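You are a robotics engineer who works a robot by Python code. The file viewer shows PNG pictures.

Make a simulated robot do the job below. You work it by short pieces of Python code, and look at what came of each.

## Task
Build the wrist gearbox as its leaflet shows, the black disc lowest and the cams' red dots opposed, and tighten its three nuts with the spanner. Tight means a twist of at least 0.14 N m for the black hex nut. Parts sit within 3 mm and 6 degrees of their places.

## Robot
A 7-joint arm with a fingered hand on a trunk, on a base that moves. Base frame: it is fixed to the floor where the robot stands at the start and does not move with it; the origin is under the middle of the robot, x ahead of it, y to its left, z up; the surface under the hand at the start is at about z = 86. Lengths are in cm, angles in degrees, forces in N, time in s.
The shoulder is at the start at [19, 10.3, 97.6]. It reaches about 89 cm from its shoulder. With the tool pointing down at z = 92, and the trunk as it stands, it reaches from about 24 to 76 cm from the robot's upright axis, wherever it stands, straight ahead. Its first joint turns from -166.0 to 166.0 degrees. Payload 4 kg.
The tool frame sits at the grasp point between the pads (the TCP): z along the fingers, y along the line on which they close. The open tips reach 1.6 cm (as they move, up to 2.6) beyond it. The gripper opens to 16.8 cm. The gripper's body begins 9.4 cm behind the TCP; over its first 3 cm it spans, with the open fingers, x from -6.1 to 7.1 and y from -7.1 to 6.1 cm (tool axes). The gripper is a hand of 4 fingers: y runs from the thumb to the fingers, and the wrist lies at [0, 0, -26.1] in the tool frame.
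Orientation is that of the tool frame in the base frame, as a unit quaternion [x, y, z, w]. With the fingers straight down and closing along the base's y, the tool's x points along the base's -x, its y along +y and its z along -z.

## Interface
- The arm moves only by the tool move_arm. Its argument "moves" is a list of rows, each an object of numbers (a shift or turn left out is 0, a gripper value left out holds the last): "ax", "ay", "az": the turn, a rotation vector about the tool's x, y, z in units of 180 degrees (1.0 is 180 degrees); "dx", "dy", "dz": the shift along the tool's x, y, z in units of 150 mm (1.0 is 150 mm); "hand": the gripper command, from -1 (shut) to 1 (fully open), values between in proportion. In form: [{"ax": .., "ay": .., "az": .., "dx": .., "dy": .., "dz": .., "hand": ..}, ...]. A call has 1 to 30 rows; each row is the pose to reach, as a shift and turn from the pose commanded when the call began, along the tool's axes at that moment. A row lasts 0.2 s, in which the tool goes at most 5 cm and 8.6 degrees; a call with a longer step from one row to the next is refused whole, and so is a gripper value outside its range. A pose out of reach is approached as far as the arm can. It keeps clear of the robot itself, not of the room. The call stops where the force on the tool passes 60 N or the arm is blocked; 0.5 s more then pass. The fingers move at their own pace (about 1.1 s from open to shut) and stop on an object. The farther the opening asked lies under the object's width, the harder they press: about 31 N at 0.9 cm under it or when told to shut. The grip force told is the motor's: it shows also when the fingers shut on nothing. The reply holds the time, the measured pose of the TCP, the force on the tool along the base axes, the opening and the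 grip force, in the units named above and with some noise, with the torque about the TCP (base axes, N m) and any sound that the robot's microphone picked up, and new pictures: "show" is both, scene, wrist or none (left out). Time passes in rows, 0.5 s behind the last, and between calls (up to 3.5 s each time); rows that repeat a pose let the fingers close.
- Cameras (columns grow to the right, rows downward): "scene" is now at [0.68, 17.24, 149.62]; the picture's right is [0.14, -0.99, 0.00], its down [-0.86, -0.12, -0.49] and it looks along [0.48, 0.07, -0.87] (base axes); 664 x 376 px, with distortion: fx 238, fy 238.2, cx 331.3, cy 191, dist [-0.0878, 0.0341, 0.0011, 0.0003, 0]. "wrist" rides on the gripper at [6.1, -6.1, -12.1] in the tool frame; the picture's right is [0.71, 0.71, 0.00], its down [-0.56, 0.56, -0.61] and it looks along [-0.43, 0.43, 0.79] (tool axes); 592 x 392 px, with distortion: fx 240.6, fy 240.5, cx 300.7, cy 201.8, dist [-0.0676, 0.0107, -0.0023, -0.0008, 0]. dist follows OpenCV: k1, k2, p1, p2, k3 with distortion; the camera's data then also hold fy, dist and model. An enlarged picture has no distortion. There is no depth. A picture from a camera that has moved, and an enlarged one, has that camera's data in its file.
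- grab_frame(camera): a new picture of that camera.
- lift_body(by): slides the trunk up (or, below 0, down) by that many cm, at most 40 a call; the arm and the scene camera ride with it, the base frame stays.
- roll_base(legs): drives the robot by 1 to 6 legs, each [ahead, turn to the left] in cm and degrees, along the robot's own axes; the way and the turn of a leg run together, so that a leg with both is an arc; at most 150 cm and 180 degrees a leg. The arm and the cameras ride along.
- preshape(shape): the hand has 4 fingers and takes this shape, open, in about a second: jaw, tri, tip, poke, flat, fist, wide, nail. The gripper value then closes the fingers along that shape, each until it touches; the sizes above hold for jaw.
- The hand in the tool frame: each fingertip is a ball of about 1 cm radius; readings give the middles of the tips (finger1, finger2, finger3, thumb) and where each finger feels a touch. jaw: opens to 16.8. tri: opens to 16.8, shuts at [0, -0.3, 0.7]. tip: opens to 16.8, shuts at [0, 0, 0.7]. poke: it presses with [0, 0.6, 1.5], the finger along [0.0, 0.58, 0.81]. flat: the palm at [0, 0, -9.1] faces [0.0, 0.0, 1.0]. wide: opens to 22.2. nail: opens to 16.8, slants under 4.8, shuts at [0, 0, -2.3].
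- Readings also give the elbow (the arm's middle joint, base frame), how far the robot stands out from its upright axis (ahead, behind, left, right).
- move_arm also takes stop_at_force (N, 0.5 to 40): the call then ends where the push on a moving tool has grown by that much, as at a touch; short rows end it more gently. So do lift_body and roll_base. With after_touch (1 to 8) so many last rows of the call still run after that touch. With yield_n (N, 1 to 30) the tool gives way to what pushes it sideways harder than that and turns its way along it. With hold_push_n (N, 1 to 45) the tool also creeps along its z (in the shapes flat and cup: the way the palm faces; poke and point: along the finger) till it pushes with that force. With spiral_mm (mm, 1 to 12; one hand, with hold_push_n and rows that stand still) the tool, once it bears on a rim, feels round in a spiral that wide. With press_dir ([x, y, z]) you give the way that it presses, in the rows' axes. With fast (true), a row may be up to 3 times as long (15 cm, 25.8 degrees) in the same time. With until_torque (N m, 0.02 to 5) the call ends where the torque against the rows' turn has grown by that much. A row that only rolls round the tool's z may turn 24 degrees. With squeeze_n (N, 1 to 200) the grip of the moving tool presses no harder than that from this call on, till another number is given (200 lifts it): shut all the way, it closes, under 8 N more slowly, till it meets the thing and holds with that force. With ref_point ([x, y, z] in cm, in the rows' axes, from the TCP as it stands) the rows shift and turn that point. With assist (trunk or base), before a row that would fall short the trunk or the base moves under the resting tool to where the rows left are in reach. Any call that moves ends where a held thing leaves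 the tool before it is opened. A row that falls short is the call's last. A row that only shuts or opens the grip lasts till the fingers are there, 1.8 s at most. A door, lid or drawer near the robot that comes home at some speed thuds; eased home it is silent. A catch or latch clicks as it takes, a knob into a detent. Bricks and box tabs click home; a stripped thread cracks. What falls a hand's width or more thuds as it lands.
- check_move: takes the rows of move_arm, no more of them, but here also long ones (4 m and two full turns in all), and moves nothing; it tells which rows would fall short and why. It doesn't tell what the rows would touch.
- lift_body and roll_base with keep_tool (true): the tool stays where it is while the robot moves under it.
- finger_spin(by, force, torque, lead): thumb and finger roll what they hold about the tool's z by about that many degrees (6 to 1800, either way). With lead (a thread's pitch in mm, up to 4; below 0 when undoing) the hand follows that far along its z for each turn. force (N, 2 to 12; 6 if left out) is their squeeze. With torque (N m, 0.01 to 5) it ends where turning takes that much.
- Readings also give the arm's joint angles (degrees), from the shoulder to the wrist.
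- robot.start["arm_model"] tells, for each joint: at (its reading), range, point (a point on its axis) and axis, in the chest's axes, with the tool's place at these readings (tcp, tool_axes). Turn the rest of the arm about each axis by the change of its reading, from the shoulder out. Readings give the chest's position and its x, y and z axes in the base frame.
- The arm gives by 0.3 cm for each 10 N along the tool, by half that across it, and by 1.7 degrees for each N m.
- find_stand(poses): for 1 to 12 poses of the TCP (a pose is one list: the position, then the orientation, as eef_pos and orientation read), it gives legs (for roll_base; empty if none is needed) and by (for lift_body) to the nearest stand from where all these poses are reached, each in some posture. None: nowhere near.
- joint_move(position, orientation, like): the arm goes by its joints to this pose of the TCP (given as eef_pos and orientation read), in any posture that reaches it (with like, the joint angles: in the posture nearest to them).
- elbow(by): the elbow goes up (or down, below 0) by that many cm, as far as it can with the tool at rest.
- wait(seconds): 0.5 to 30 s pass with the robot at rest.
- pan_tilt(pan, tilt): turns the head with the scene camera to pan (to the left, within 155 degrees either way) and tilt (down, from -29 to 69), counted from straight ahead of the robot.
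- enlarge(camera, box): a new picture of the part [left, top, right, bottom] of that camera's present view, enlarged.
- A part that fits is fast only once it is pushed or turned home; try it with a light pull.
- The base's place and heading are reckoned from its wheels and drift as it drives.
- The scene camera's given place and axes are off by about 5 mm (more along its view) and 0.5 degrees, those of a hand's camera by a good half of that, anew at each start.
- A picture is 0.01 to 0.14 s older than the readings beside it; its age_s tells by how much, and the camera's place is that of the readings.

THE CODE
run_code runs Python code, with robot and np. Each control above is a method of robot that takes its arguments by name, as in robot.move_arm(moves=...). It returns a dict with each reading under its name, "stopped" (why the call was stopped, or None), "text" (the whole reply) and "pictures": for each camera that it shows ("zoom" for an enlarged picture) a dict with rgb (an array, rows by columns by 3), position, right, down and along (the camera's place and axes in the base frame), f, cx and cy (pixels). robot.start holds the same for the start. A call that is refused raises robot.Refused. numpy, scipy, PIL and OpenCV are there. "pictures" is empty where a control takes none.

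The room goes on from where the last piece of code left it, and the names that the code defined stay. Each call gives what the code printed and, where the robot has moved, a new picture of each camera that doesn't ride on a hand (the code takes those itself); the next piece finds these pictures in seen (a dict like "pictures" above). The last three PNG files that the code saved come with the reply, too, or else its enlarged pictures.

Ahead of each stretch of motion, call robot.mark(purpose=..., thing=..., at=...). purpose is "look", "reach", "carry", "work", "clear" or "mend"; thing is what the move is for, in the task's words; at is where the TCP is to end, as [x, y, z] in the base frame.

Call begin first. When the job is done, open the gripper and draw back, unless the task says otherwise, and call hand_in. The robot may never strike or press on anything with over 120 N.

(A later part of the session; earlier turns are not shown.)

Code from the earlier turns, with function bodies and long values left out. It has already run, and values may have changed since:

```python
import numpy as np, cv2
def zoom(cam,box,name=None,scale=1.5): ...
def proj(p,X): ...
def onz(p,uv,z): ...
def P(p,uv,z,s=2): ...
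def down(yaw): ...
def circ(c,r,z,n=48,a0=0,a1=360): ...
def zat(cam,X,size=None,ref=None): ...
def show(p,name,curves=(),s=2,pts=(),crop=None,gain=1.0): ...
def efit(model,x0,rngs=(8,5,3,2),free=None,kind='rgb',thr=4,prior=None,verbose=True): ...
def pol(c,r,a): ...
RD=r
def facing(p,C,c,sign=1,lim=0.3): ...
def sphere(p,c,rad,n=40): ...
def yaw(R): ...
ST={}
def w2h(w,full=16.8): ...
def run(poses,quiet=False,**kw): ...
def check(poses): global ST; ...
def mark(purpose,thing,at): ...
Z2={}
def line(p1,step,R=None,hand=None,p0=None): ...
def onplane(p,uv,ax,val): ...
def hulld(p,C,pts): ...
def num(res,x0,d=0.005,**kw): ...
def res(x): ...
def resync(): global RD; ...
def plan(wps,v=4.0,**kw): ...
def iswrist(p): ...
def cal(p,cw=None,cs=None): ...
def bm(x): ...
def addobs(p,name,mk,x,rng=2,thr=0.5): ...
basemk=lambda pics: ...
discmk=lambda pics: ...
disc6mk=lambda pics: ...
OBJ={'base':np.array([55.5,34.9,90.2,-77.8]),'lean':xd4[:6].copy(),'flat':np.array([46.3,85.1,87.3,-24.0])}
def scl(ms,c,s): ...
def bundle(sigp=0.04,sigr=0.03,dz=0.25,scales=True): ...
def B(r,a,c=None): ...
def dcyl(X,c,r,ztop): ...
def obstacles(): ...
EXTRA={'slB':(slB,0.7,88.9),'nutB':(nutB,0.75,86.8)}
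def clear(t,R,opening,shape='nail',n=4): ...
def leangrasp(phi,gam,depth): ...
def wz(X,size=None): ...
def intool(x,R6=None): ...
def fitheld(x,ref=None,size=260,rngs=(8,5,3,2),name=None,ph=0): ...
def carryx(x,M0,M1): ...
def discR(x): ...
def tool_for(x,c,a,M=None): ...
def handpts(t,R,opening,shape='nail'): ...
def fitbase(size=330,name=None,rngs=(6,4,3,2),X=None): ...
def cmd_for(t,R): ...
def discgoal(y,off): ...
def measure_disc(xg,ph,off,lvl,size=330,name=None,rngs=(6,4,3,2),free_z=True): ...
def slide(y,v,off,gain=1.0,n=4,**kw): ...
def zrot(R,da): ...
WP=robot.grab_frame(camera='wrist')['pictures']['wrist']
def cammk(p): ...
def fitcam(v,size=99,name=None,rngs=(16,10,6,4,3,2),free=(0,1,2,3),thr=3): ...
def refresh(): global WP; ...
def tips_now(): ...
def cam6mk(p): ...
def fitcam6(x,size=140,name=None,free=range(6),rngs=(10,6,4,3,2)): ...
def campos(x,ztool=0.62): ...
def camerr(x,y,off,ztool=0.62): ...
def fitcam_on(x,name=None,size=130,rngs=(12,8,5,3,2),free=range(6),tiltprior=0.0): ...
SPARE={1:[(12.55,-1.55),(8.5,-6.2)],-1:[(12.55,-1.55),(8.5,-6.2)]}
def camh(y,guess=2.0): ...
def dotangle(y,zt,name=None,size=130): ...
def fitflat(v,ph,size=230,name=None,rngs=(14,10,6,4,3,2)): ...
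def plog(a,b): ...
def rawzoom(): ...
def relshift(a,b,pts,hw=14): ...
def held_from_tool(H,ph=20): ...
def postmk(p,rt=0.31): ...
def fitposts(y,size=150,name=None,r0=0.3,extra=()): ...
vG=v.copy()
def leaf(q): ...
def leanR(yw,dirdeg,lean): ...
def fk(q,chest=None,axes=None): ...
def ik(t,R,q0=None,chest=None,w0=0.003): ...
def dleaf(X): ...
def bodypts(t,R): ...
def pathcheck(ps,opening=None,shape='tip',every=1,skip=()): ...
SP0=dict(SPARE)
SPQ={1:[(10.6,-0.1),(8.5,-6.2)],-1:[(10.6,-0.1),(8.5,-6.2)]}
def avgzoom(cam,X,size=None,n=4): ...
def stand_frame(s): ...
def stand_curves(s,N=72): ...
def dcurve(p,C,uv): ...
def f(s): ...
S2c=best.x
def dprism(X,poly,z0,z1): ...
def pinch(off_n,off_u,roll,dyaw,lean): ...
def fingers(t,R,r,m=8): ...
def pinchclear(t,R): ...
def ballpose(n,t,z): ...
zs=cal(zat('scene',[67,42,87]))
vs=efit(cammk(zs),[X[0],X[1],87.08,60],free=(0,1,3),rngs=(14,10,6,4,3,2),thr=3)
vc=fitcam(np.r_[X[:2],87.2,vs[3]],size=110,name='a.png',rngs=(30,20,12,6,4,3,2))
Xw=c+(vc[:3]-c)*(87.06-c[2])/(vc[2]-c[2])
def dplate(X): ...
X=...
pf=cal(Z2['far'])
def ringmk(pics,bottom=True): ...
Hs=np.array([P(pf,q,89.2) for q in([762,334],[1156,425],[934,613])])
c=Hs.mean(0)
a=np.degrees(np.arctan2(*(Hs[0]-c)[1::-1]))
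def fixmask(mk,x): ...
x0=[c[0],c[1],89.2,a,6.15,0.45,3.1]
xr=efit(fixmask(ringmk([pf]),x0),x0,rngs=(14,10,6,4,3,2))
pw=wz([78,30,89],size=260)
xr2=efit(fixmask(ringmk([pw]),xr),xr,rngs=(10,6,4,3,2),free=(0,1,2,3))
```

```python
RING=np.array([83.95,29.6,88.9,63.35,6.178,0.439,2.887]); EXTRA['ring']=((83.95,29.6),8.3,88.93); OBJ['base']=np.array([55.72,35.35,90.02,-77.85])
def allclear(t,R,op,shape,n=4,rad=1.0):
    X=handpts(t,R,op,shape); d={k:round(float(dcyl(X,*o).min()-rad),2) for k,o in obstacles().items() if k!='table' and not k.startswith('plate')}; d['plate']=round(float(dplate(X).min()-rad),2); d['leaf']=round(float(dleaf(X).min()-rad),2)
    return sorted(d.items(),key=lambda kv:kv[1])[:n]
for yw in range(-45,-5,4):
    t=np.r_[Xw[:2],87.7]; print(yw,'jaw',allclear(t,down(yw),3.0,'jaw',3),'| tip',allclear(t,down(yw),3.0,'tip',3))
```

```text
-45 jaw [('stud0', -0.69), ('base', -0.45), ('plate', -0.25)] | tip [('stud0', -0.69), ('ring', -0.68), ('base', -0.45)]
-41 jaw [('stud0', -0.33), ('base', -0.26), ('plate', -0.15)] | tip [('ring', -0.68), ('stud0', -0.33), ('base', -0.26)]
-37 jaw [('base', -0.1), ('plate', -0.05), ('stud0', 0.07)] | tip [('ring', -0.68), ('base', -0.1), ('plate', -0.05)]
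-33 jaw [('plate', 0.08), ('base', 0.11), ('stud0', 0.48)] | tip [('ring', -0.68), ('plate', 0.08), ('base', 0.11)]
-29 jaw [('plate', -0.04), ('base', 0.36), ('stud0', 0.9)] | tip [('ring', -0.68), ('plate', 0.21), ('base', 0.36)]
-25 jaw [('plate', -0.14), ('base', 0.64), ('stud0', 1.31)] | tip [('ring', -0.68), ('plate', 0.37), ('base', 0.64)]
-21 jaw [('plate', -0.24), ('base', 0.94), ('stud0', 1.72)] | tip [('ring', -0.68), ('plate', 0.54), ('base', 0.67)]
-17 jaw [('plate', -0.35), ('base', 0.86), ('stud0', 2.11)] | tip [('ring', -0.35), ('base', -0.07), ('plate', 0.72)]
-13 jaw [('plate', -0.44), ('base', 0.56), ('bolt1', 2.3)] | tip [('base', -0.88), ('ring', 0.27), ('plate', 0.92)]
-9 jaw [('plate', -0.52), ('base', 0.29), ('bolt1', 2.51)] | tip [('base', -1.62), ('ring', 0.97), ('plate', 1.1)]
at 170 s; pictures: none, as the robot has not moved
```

```python
R4=down(-23); tg=np.r_[Xw[:2],87.72]-R4.apply([0,0.05,0]); 
ps=plan([([65.6,38.0,95.9],down(27),None),(np.r_[tg[:2],95.6],down(-15),w2h(4.2)),(np.r_[tg[:2],91.5],R4,w2h(4.2),1.6),(np.r_[tg[:2],88.75],R4,w2h(4.2),0.9)],v=2.2,w=8,blend=1.0,acc=1.0)
for p,R,hd in ps: print(np.round(p,2),round(yaw(R)),allclear(p,R,3.2,'tip',2))
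check(ps)
```

```text
[63.06 36.42 94.67] 29 [('stud0', 1.12), ('stud2', 1.3)]
[64.49 37.31 95.36] 28 [('stud0', 1.76), ('stud2', 2.15)]
[65.73 38.2  95.87] 24 [('shaft', 2.63), ('stud0', 3.07)]
[66.14 38.78 95.82] 16 [('shaft', 2.09), ('stud0', 2.96)]
[66.54 39.35 95.77] 8 [('shaft', 2.57), ('stud0', 2.85)]
[66.93 39.92 95.71] 0 [('stud0', 2.79), ('stud1', 2.84)]
[67.33 40.49 95.65] -8 [('stud0', 2.77), ('stud1', 3.4)]
[67.64 40.95 95.34] -15 [('stud0', 2.63), ('stud1', 4.71)]
[67.69 41.01 93.98] -18 [('stud0', 2.18), ('base', 3.65)]
[67.69 41.01 92.38] -21 [('stud0', 1.71), ('base', 2.49)]
[67.69 41.01 91.22] -23 [('stud0', 1.52), ('base', 1.93)]
[67.69 41.01 90.32] -23 [('stud0', 1.52), ('base', 1.59)]
[67.69 41.01 89.43] -23 [('ring', 1.05), ('base', 1.29)]
[67.69 41.01 88.75] -23 [('ring', 0.37), ('plate', 0.83)]
14 rows: every row is in reach
at 170 s; pictures: scene
```

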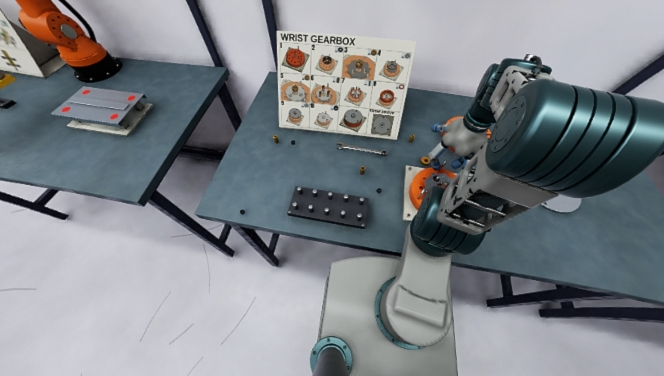

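```python
mark('mend','second cam',tg)
r=run(ps); print(RD['fingertips'])
vc=fitcam(vc,size=120,name='a.png',rngs=(30,20,12,6,4,3,2)); print(vc)
c=cal(WP)['position']; X=c+(vc[:3]-c)*(87.06-c[2])/(vc[2]-c[2]); e=ST['M'][1].inv().apply(X-ST['M'][0]); print(X,e)
show(WP,'b.png')
```

```text
t 172.8 stop: None | tcp [67.806 41.044 88.809] yaw -22.76 tilt [-0.136  0.132] err [0.117 0.029 0.059] trunk [-53.9, 5.1]
    {'ft_force': [-0.2, -0.6, 0.0], 'ft_torque': [0.03, -0.04, 0.0], 'grip_width': 3.99, 'finger_force': 0.1, 'joint angles': [-0.5, 13.9, 5.4, 126.3, -0.1, 48.4, -65.7], "joints allow a turn about the tool's z of": [250.0, -120.0], 'stops so far': '2, the hardest at 103 N'}
[[12.32, 0.02, -1.31], [-0.08, 3.08, 0.74], [-12.41, -0.06, -1.33], [0.04, -3.04, 0.72]]
fit n 104 med|r| 0.46 inl 0.60
[67.794 41.051 87.298 70.791]
[67.927 41.108 87.06 ] [-0.092  0.104  1.748]
at 173 s; pictures: scene, a.png, b.png
```

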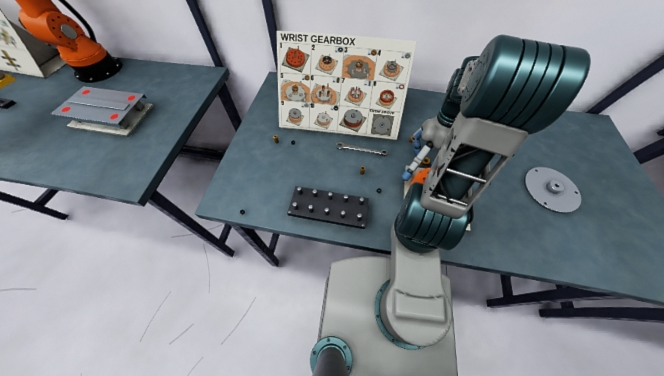

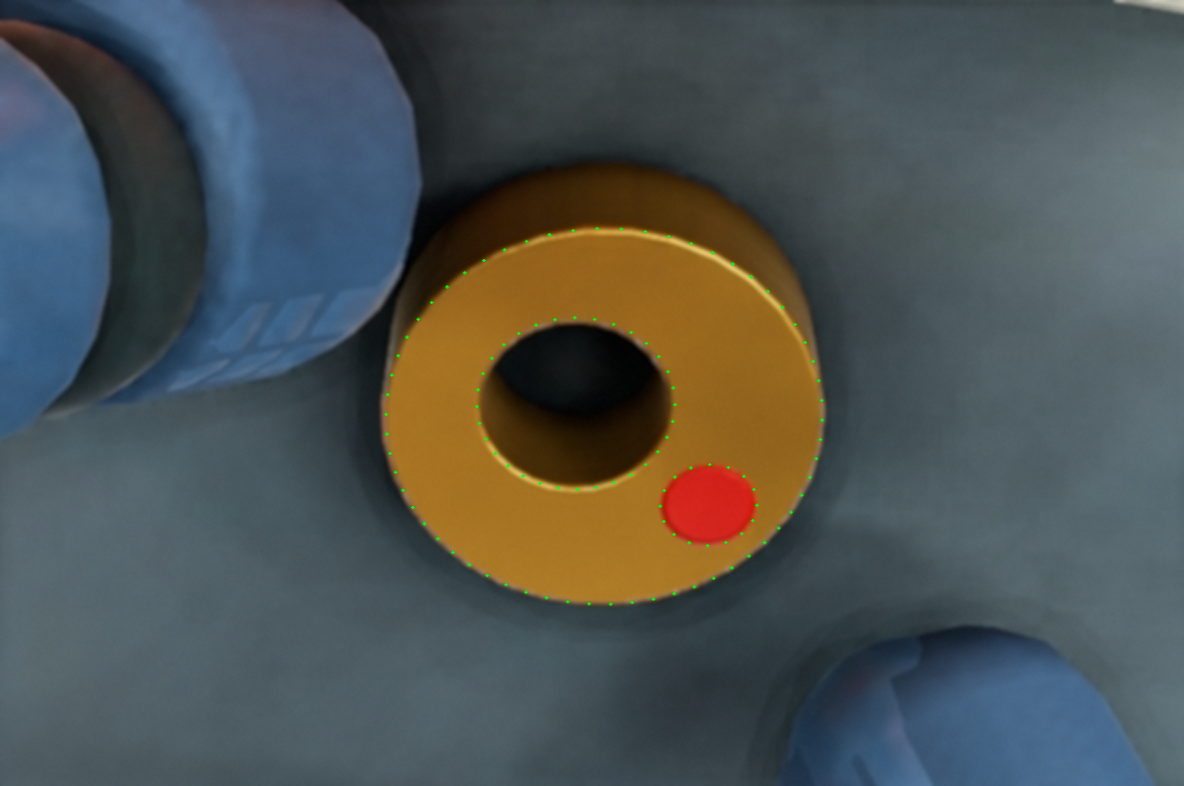

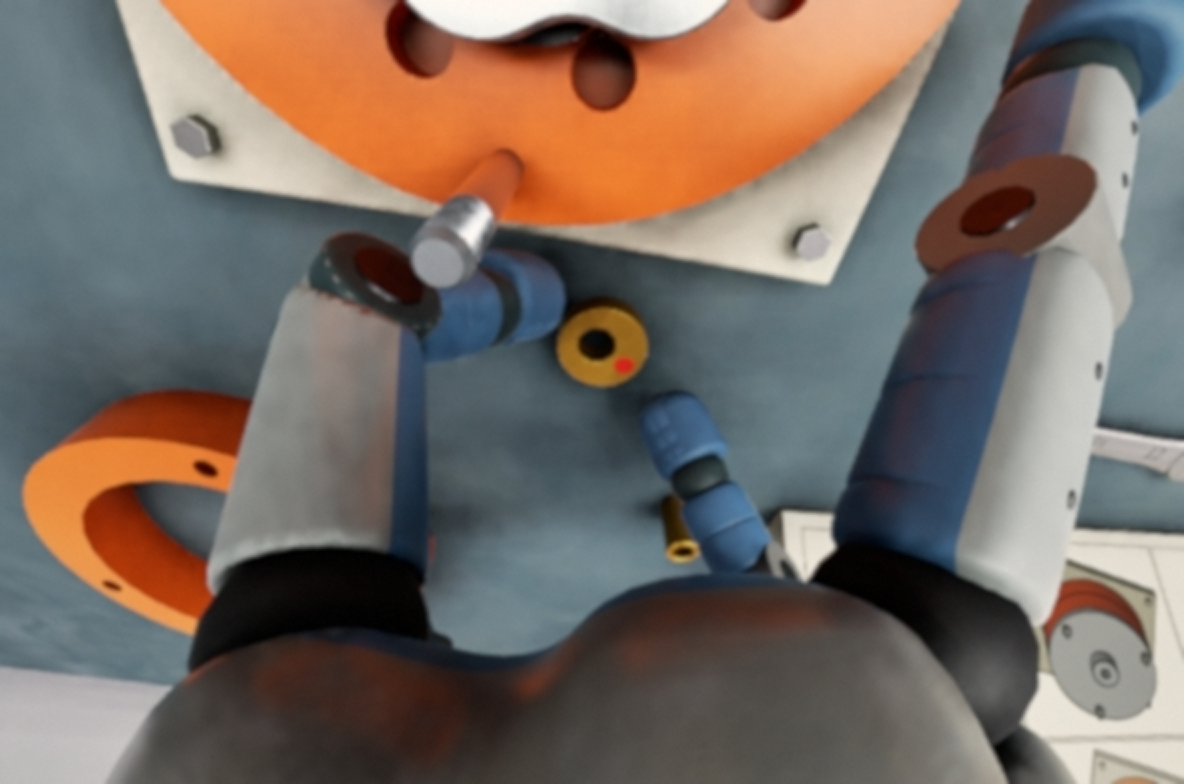

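```python
p=ST['CP']+R4.apply([-0.05,0.03,0]); p[2]=87.52
r=run(line(p,0.3,hand=w2h(3.6))); print(RD['fingertips'])
if not r['stopped']:
    r=run([(p,R4,-1.0),(p,R4,-1.0)],squeeze_n=3.5); print(RD['fingertips'])
    xc=fitcam6(np.r_[vc,0,0],size=130,name='a.png',rngs=(20,12,6,4,3,2)); print(xc,intool(xc))
```

```text
t 174.3 stop: None | tcp [67.851 41.203 87.758] yaw -22.83 tilt [ 1.108 -0.342] err [0.104 0.181 0.238] trunk [-53.9, 5.1]
    {'ft_force': [-1.4, 0.4, 6.1], 'ft_torque': [-0.21, -0.41, 0.0], 'grip_width': 3.59, 'finger_force': 0.1, 'touch': [None, [0.56, 2.86, 1.81], [-12.86, -0.02, -0.87], [0.63, -2.77, 1.8]], 'joint angles': [-0.9, 13.8, 6.2, 128.0, 0.6, 44.8, -65.6], "joints allow a turn about the tool's z of": [250.0, -120.0], 'stops so far': '2, the hardest at 103 N'}
[[12.32, 0.02, -1.31], [-0.03, 2.68, 0.68], [-12.84, -0.01, -1.63], [0.0, -2.71, 0.76]]
t 175.2 stop: None | tcp [68.109 41.017 87.912] yaw -22.84 tilt [ 1.341 -0.512] err [ 0.363 -0.005  0.392] trunk [-53.9, 5.1]
    {'ft_force': [-0.6, -0.3, 6.0], 'mean force': [-1.77, 0.21, 6.0], 'ft_torque': [-0.3, -0.76, 0.0], 'grip_width': 2.67, 'finger_force': 3.3, 'touch': [None, [-0.01, 1.54, 0.8], [-12.61, -0.05, -0.86], [0.06, -1.46, 0.77]], 'joint angles': [-0.8, 13.8, 6.1, 128.1, 0.6, 44.6, -65.6], "joints allow a turn about the tool's z of": [250.0, -120.0], 'stops so far': '2, the hardest at 103 N'}
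[[11.89, -0.03, -0.83], [-0.06, 2.17, 0.71], [-12.73, 0.01, -1.5], [-0.07, -2.29, 0.62]]
fit n 98 med|r| 0.48 inl 0.53
[68.047 41.012 87.426 73.49  -0.738 -0.099] (array([ 0.068, -0.029,  0.484]), array([ 1.056, -0.69 ]), np.float64(83.65878426475984))
at 175 s; pictures: scene, a.png
```

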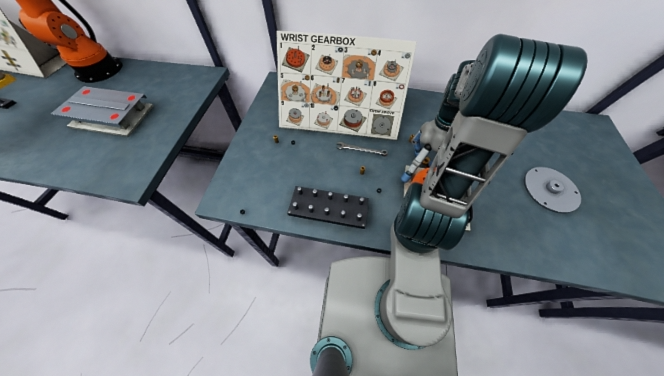

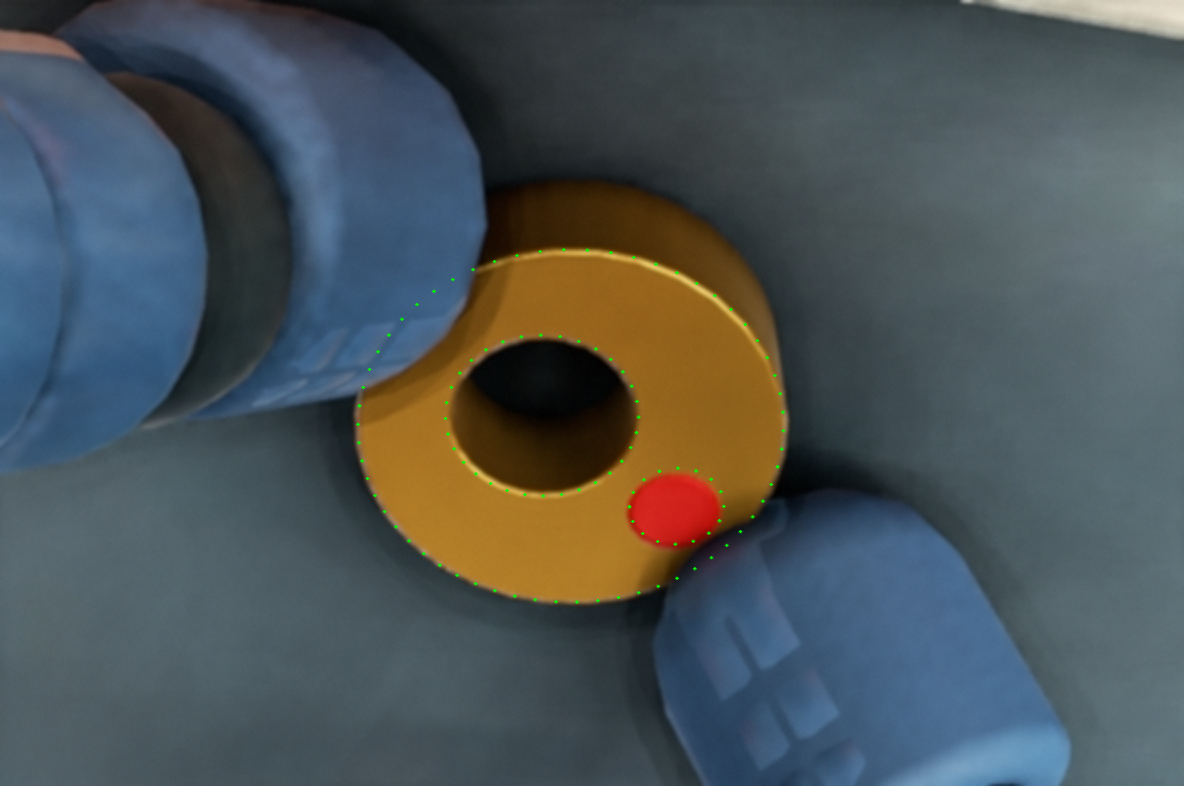

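```python
M0=ST['M']; SPARE.update(SPQ)
mark('carry','second cam',[55.8,35.6,94.4])
p=ST['CP']+[0.1,0.05,0]; p[2]=90.2
r=run(plan([(p,None,None)],v=0.9,acc=0.4)); print(RD['fingertips'])
xc=fitcam6(carryx(xc,M0,ST['M']),size=130,name='a.png',rngs=(20,12,6,4,3,2)); print(xc,intool(xc)); za=rawzoom()
xr2=efit(fixmask(ringmk([wz([82,29,89],size=200)]),RING),RING,rngs=(10,6,4,3,2),free=(0,1,3)); print(xr2)
```

```text
t 176.5 stop: None | tcp [67.772 41.145 90.345] yaw -22.68 tilt [-0.088  0.136] err [-0.075  0.072  0.145] trunk [-53.9, 5.1]
    {'ft_force': [0.4, 0.1, -1.3], 'ft_torque': [0.01, -0.01, 0.02], 'grip_width': 2.56, 'finger_force': 3.6, 'touch': [None, [0.0, 1.51, 0.83], None, [-0.02, -1.43, 0.8]], 'joint angles': [-0.4, 13.6, 3.6, 125.0, -0.1, 51.4, -65.4], "joints allow a turn about the tool's z of": [250.0, -120.0], 'stops so far': '2, the hardest at 103 N'}
[[10.95, 0.03, -0.28], [0.03, 2.31, 0.71], [-11.58, 0.01, -0.43], [-0.01, -2.16, 0.67]]
fit n 97 med|r| 0.57 inl 0.52
[67.719 41.184 89.818 73.619 -1.036  1.253] (array([0.062, 0.015, 0.527]), array([ 0.623, -1.529]), np.float64(83.69569005063255))
fit n 141 med|r| 0.13 inl 0.96
[84.05  29.555 88.9   63.394  6.178  0.439  2.887]
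at 176 s; pictures: scene, a.png
```

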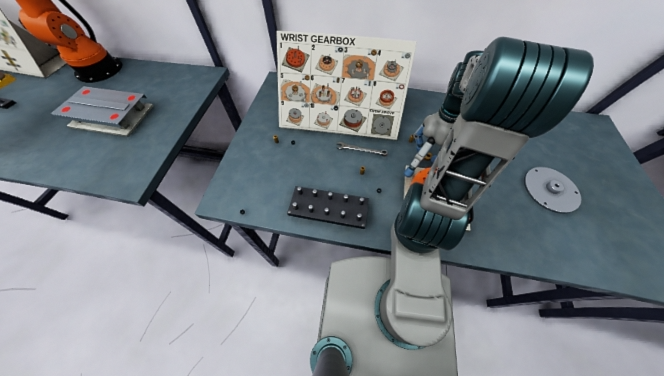

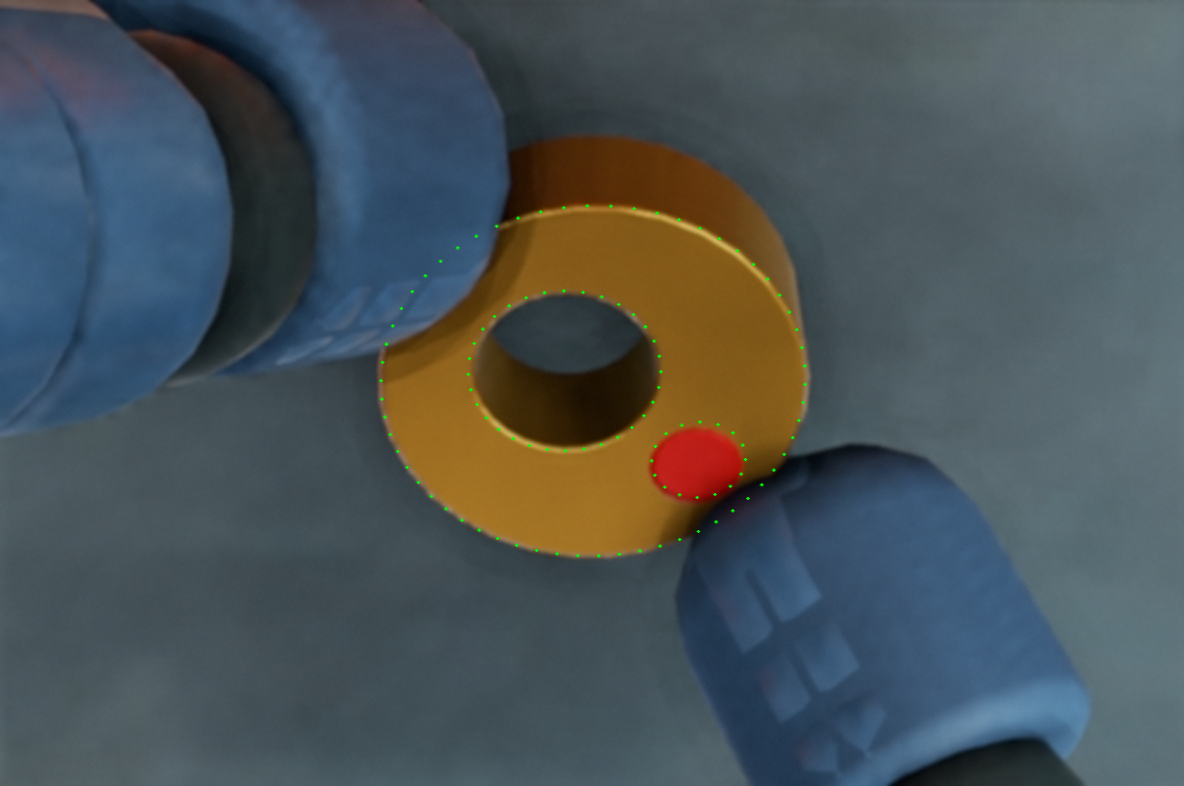

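```python
M0=ST['M']; y=OBJ['base']; R5=down(-22.8+(y[3]+180-71.2))
tg=np.r_[discgoal(y,-0.25)+[0.1,0],95.95]-R5.apply([0.0,0.08,0.72]); print(tg,yaw(R5))
ps=plan([(np.r_[ST['CP'][:2]+[-0.3,0],98.5],zrot(R4,6),None),(np.r_[tg[:2]+[0.3,0.15],98.5],R5,None),(tg,R5,None,1.0)],v=2.4,w=6,blend=1.3,acc=0.8)
print(len(ps)); pathcheck(ps,opening=2.6); check(ps)
r=run(ps); print(RD['fingertips'])
if not r['stopped']:
    zb_=rawzoom()
    xc=fitcam6(carryx(xc,M0,ST['M']),size=130,name='b.png'); print(xc,intool(xc))
    y,v=measure_disc(vG,20,-0.25,2,name='a.png',size=300,rngs=(14,10,6,4,3,2))
    print(camerr(xc,y,-0.25,0.75))
```

```text
[55.779 35.515 96.67 ] 8.150000000000006
13
[('base', (0.81, 0)), ('ring', (1.33, 0)), ('shaft', (1.45, 12)), ('stud0', (1.47, 0)), ('post0', (2.39, 12)), ('stud1', (2.46, 6))]
13 rows: every row is in reach
t 179.6 stop: None | tcp [55.791 35.53  96.666] yaw 7.85 tilt [-0.183 -0.316] err [ 0.012  0.015 -0.004] trunk [-53.9, 5.1]
    {'ft_force': [-0.1, 0.3, -0.7], 'ft_torque': [-0.06, 0.01, 0.04], 'grip_width': 2.56, 'finger_force': 3.5, 'touch': [None, [0.02, 1.53, 0.85], None, [0.04, -1.43, 0.88]], 'joint angles': [9.7, 10.3, -31.4, 142.6, 0.7, 68.9, -103.7], "joints allow a turn about the tool's z of": [0.0, -90.0], 'stops so far': '2, the hardest at 103 N'}
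[[10.87, -0.02, -0.19], [0.03, 2.31, 0.71], [-11.58, 0.01, -0.43], [-0.01, -2.16, 0.67]]
fit n 93 med|r| 0.34 inl 0.68
[ 55.716  35.521  96.161 101.364  -1.264   2.078] (array([0.073, 0.004, 0.505]), array([ 2.007, -0.68 ]), np.float64(86.47659235096738))
base [ 55.776  35.384  89.994 -77.854] disc [ 55.736  35.62   91.977 -77.817] | off goal [ 0.013 -0.009] |e| 0.016 ang 0.04 h 1.983
(array([-0.083, -0.02 ]), np.float64(0.7819988653097028), np.float64(0.4411417692253963))
at 180 s; pictures: scene, b.png, a.png
```

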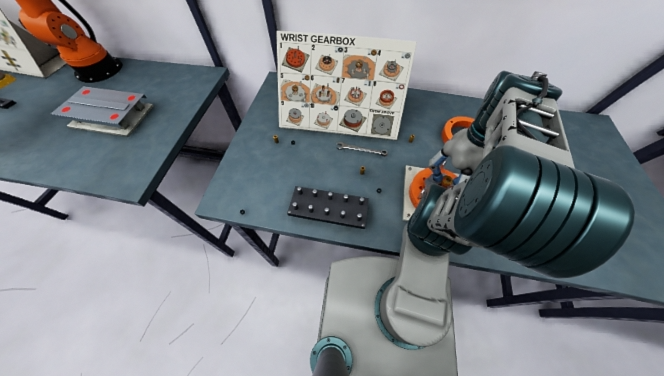

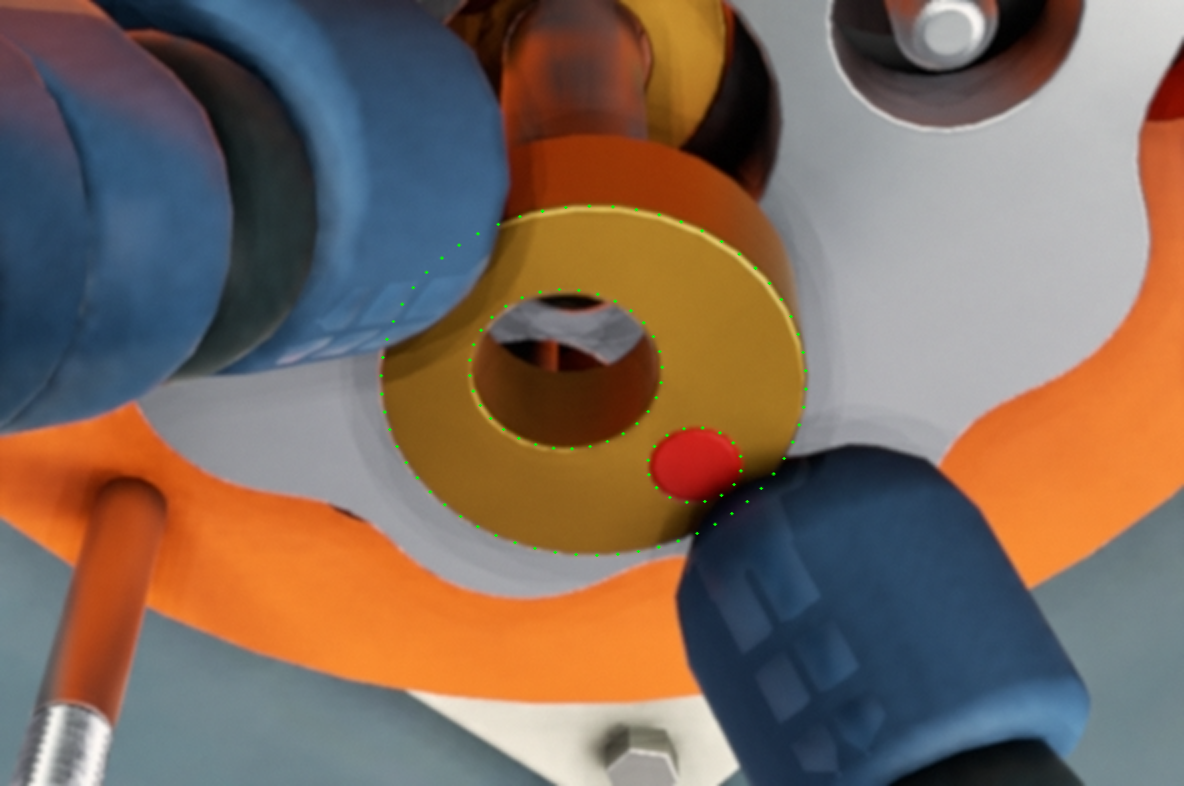

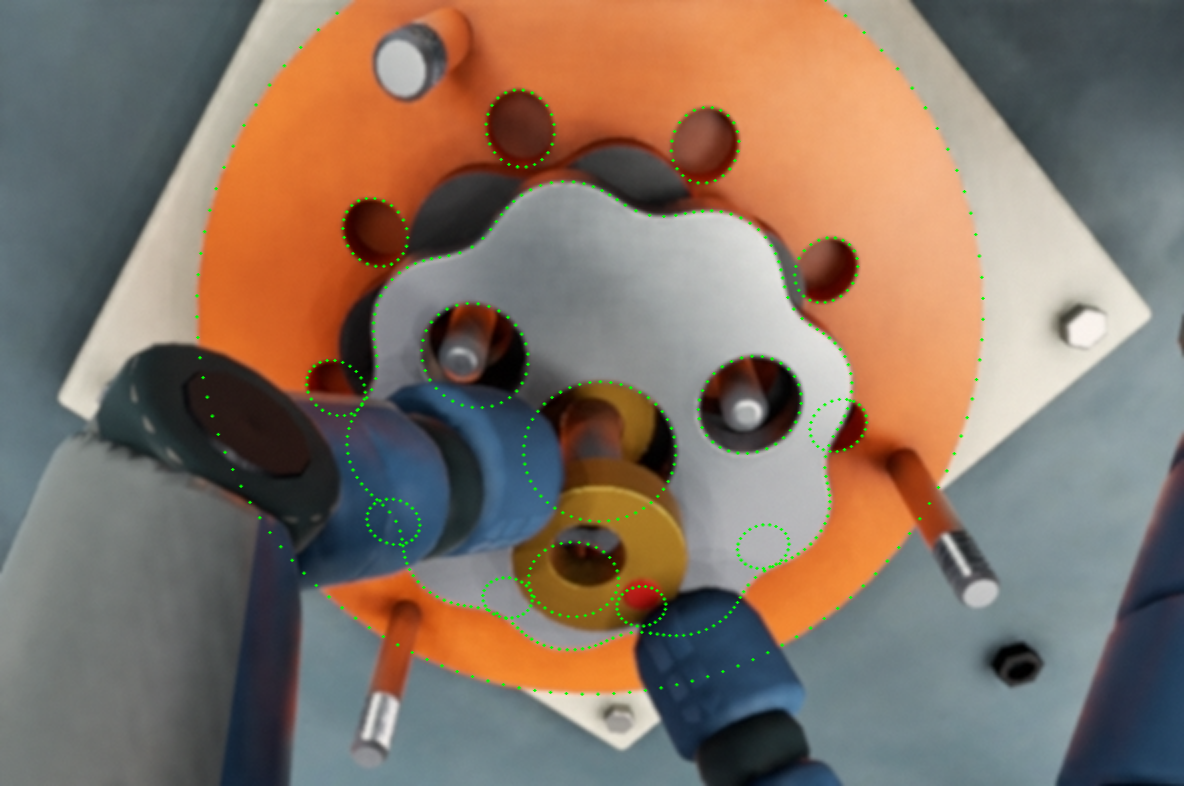

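```python
OBJ['base']=y.copy()
p1=ST['CP']+[-0.07,-0.02,-0.3]; p2=np.r_[p1[:2],94.15]; R6=zrot(ST['CR'],0.6)
ps=[(p1,R6,None)]+line(p2,0.3,R=R6,p0=p1); check(ps)
r=run(ps,stop_at_force=2.5); print(RD['fingertips'])
y,v=measure_disc(vG,20,-0.25,2,name='a.png',size=300,rngs=(14,10,6,4,3,2)); OBJ['base']=y.copy()
t,R=ST['M']; xc=fitcam_on(np.r_[t+R.apply([0.07,0,0.51]),102,0,0],name='b.png'); print(xc,intool(xc),camerr(xc,y,-0.25,0.75))
```

```text
9 rows: every row is in reach
t 181.9 stop: None | tcp [55.8   35.503 94.098] yaw 8.62 tilt [-0.129 -0.25 ] err [ 0.091  0.008 -0.052] trunk [-53.9, 5.1]
    {'ft_force': [-0.3, -0.3, -0.3], 'ft_torque': [0.0, 0.0, 0.01], 'grip_width': 2.57, 'finger_force': 2.7, 'touch': [None, [-0.06, 1.54, 0.72], None, [-0.01, -1.43, 0.81]], 'joint angles': [10.0, 9.8, -29.4, 146.5, 0.6, 63.0, -104.1], "joints allow a turn about the tool's z of": [0.0, -90.0], 'stops so far': '2, the hardest at 103 N'}
[[10.87, -0.02, -0.19], [-0.03, 2.21, 0.73], [-11.58, 0.01, -0.43], [-0.01, -2.16, 0.67]]
base [ 55.845  35.348  89.947 -77.922] disc [ 55.801  35.585  91.921 -77.818] | off goal [ 0.008 -0.007] |e| 0.011 ang 0.10 h 1.974
fit n 69 med|r| 0.23 inl 0.83
[ 55.7    35.456  93.647 102.249  -1.496   2.563] (array([ 0.105, -0.029,  0.452]), array([ 2.593, -0.867]), np.float64(86.35090312065944)) (array([-0.02 , -0.022]), np.float64(-0.17068427631369332), np.float64(-2.079178125976199))
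at 182 s; pictures: scene, a.png, b.png
```

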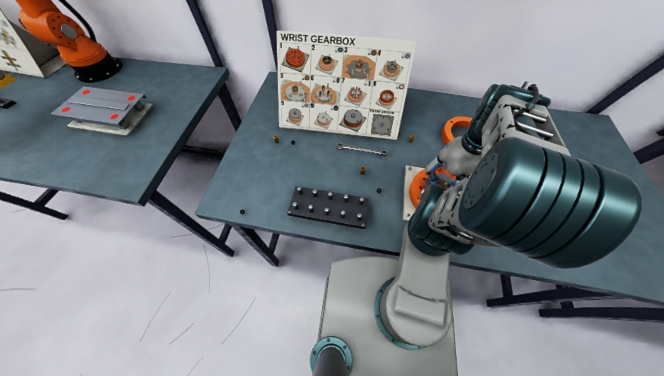

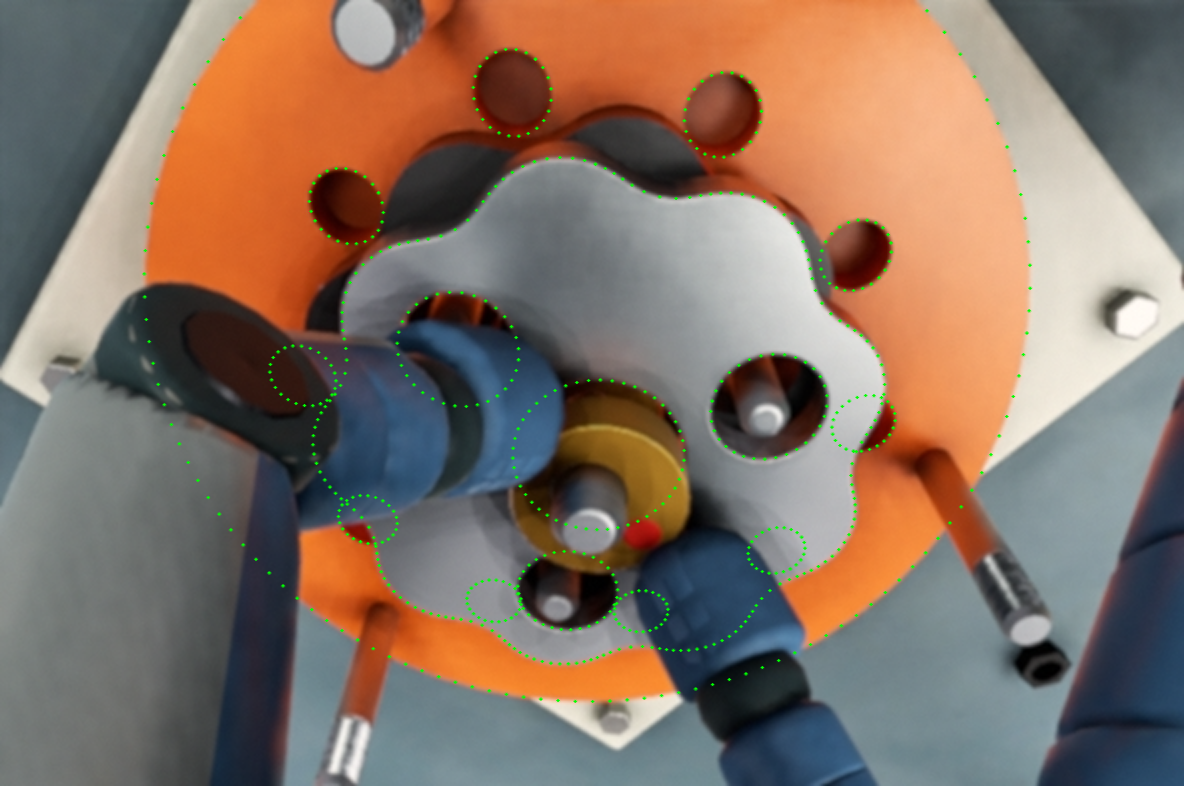

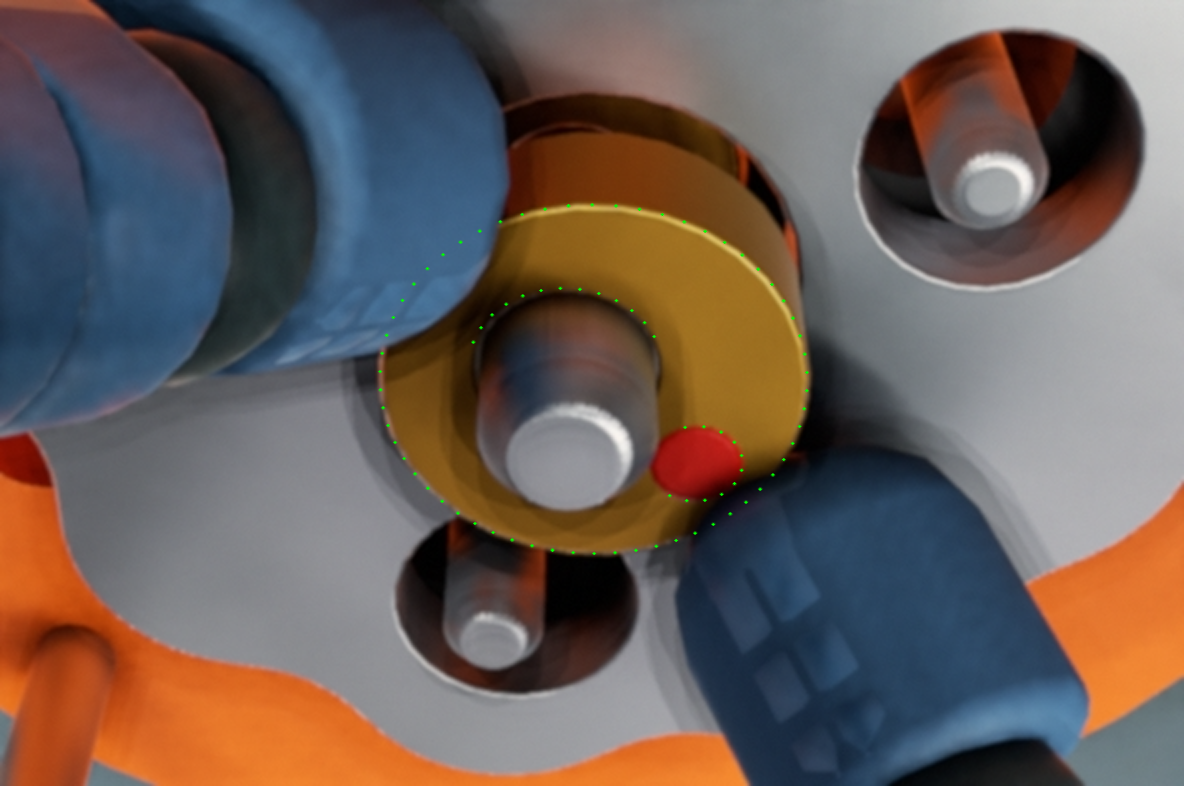

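```python
mark('clear','second cam',ST['CP']+[0,0,1.2])
p=ST['CP'].copy(); hd=w2h(3.5)
r=run([(p,R6,hd),(p+[0,0,0.15],R6,hd),(p+[0,0,0.6],R6,hd),(p+[0,0,1.3],R6,hd)],squeeze_n=200); print(RD['fingertips'])
y,v=measure_disc(vG,20,-0.25,2,size=300,rngs=(14,10,6,4,3,2)); OBJ['base']=y.copy()
print(dotangle(y,2.0,name='a.png',size=150))
```

```text
t 183.4 stop: stopped in row 3: the arm was blocked (arm near the robot's body); the commanded pose is now the measured one | tcp [55.808 35.503 94.134] yaw 9.00 tilt [-0.014 -0.123] err [ 0.099  0.008 -1.316] trunk [-53.9, 5.1]
    {'ft_force': [2.8, -0.6, -0.5], 'ft_torque': [0.0, -0.07, 0.21], 'grip_width': 3.4, 'finger_force': 0.1, 'joint angles': [10.2, 9.7, -29.5, 146.5, 0.5, 62.9, -104.4], "joints allow a turn about the tool's z of": [300.0, -90.0], 'stops so far': '3, the hardest at 103 N', 'stopped in row 3': "the arm was blocked (arm near the robot's body); the commanded pose is now the measured one"}
   resync cmd [55.726 35.536 94.193] yaw 8.81 tilt [-0.047 -0.259] meas-cmd [ 0.082 -0.032 -0.059]
[[11.97, 0.02, -0.92], [-0.05, 2.63, 0.75], [-12.33, 0.03, -1.2], [0.03, -2.66, 0.77]]
base [ 55.764  35.384  89.991 -77.917] disc [ 55.721  35.617  91.967 -77.835] | off goal [ 0.009 -0.012] |e| 0.015 ang 0.08 h 1.976
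(np.float64(-170.985093342219), np.float64(1.2255639710375048), np.int64(912))
at 183 s; pictures: scene, a.png
```

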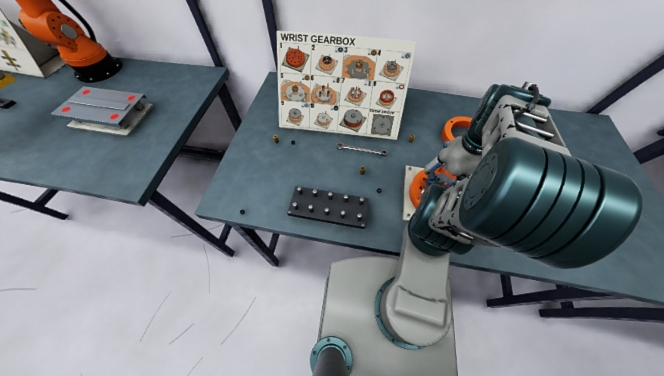

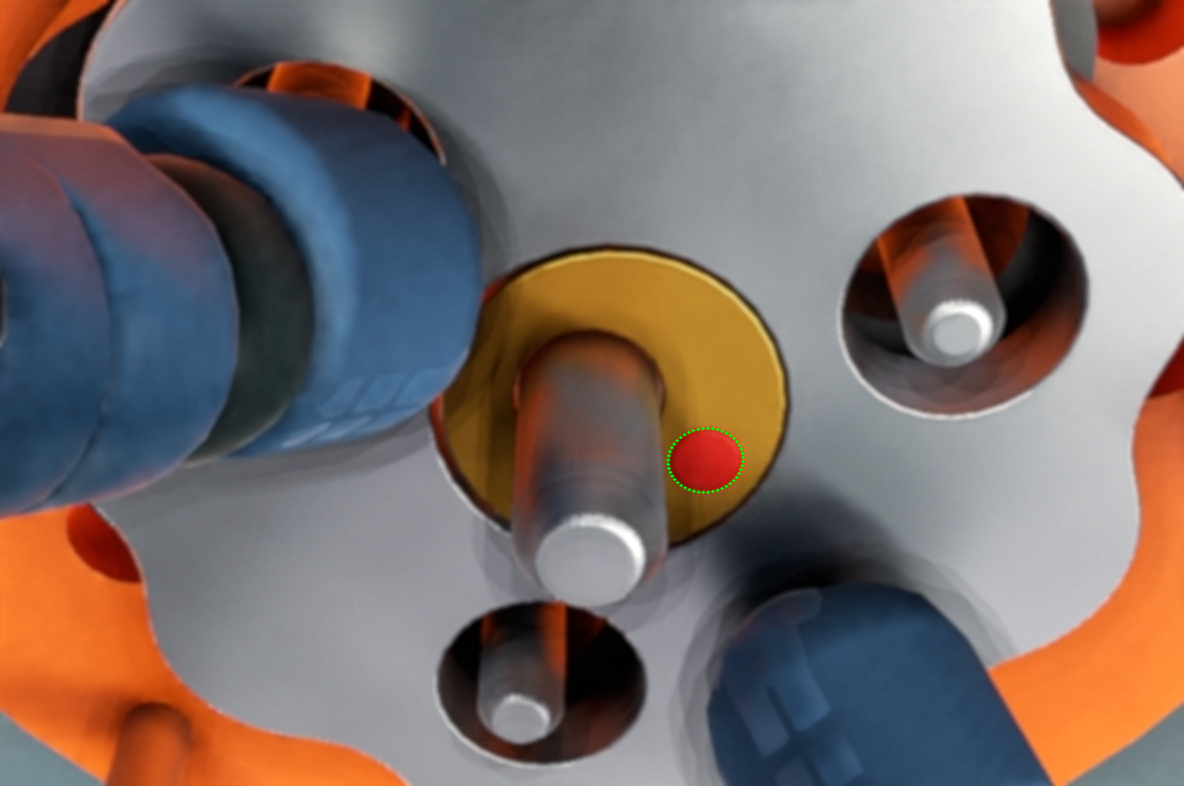

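```python
def camangle(y,name=None,size=110,zt=1.97,a=None,n=3):
    p=avgzoom('wrist',np.r_[y[:2],y[2]+zt],size,n=n)
    im=p['rgb'].astype(float); R_,G_,B_=im[...,0],im[...,1],im[...,2]
    m=(R_>60)&(G_<0.36*R_)&(B_<0.42*R_); vv,uu=np.nonzero(m); X=onz(p,np.c_[uu,vv],y[2]+zt); d=X[:,:2]-y[:2]; rr=np.hypot(*d.T); an=(np.degrees(np.arctan2(d[:,1],d[:,0]))-y[3])%360
    k=(rr>0.75)&(rr<1.6)&(np.abs(an-180)<45); c=np.median(X[k,:2],0)
    t,R=ST['M']; tips=[t+R.apply(f) for f in RD['fingertips']]
    hulls=[cv2.convexHull(proj(p,np.vstack([circ(y[:2],0.64,z,24) for z in (y[2]+zt,y[2]+4.45)])).astype(np.float32))]+[cv2.convexHull(proj(p,np.vstack([sphere(p,q,1.25),sphere(p,q+[0,0,1],1.25)])).astype(np.float32)) for q in tips if abs(np.linalg.norm(q[:2]-y[:2]))<6]
    def vis(C): return np.array([all(cv2.pointPolygonTest(H,(float(a),float(b)),True)<-1 for H in hulls) for a,b in proj(p,C)])
    x0=np.r_[pol(y[:2],-0.25,y[3]),c,1.47,0.33]
    mk0=lambda x:[(p,circ(x[:2],x[4],y[2]+zt,72),True),(p,circ(x[2:4],x[5],y[2]+zt,32),True)]
    ms=[vis(m[1]) for m in mk0(x0)]
    if ms[1].sum()<12: ms[1][:]=True
    mk=lambda x:[m+(k,) for m,k in zip(mk0(x),ms)]
    x=efit(mk,x0,free=(0,1,2,3,5),rngs=(6,4,3,2),thr=2,verbose=False)
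    if name: show(p,name,[m[1][m[3]] for m in mk(x)])
    d=x[2:4]-x[:2]; d2=x[2:4]-y[:2]; f=lambda d:(np.degrees(np.arctan2(d[1],d[0]))-y[3])%360-180
    print('dot vs cam centre %.1f deg (r %.3f) | vs axis %.1f deg (r %.3f) | cam centre off'%(f(d),np.hypot(*d),f(d2),np.hypot(*d2)),x[:2]-pol(y[:2],-0.25,y[3]),'rdot %.2f'%x[5],ms[0].sum(),ms[1].sum())
    return f(d)
camangle(y,'a.png'); camangle(y,zt=1.9)
show(cal(zoom('scene',[370,130,540,280])),'b.png')
```

```text
dot vs cam centre 9.9 deg (r 0.996) | vs axis 8.9 deg (r 1.263) | cam centre off [-0.027  0.012] rdot 0.31 43 30
dot vs cam centre 9.6 deg (r 0.997) | vs axis 7.5 deg (r 1.293) | cam centre off [-0.013  0.047] rdot 0.31 43 29
at 183 s; pictures: a.png, b.png
```

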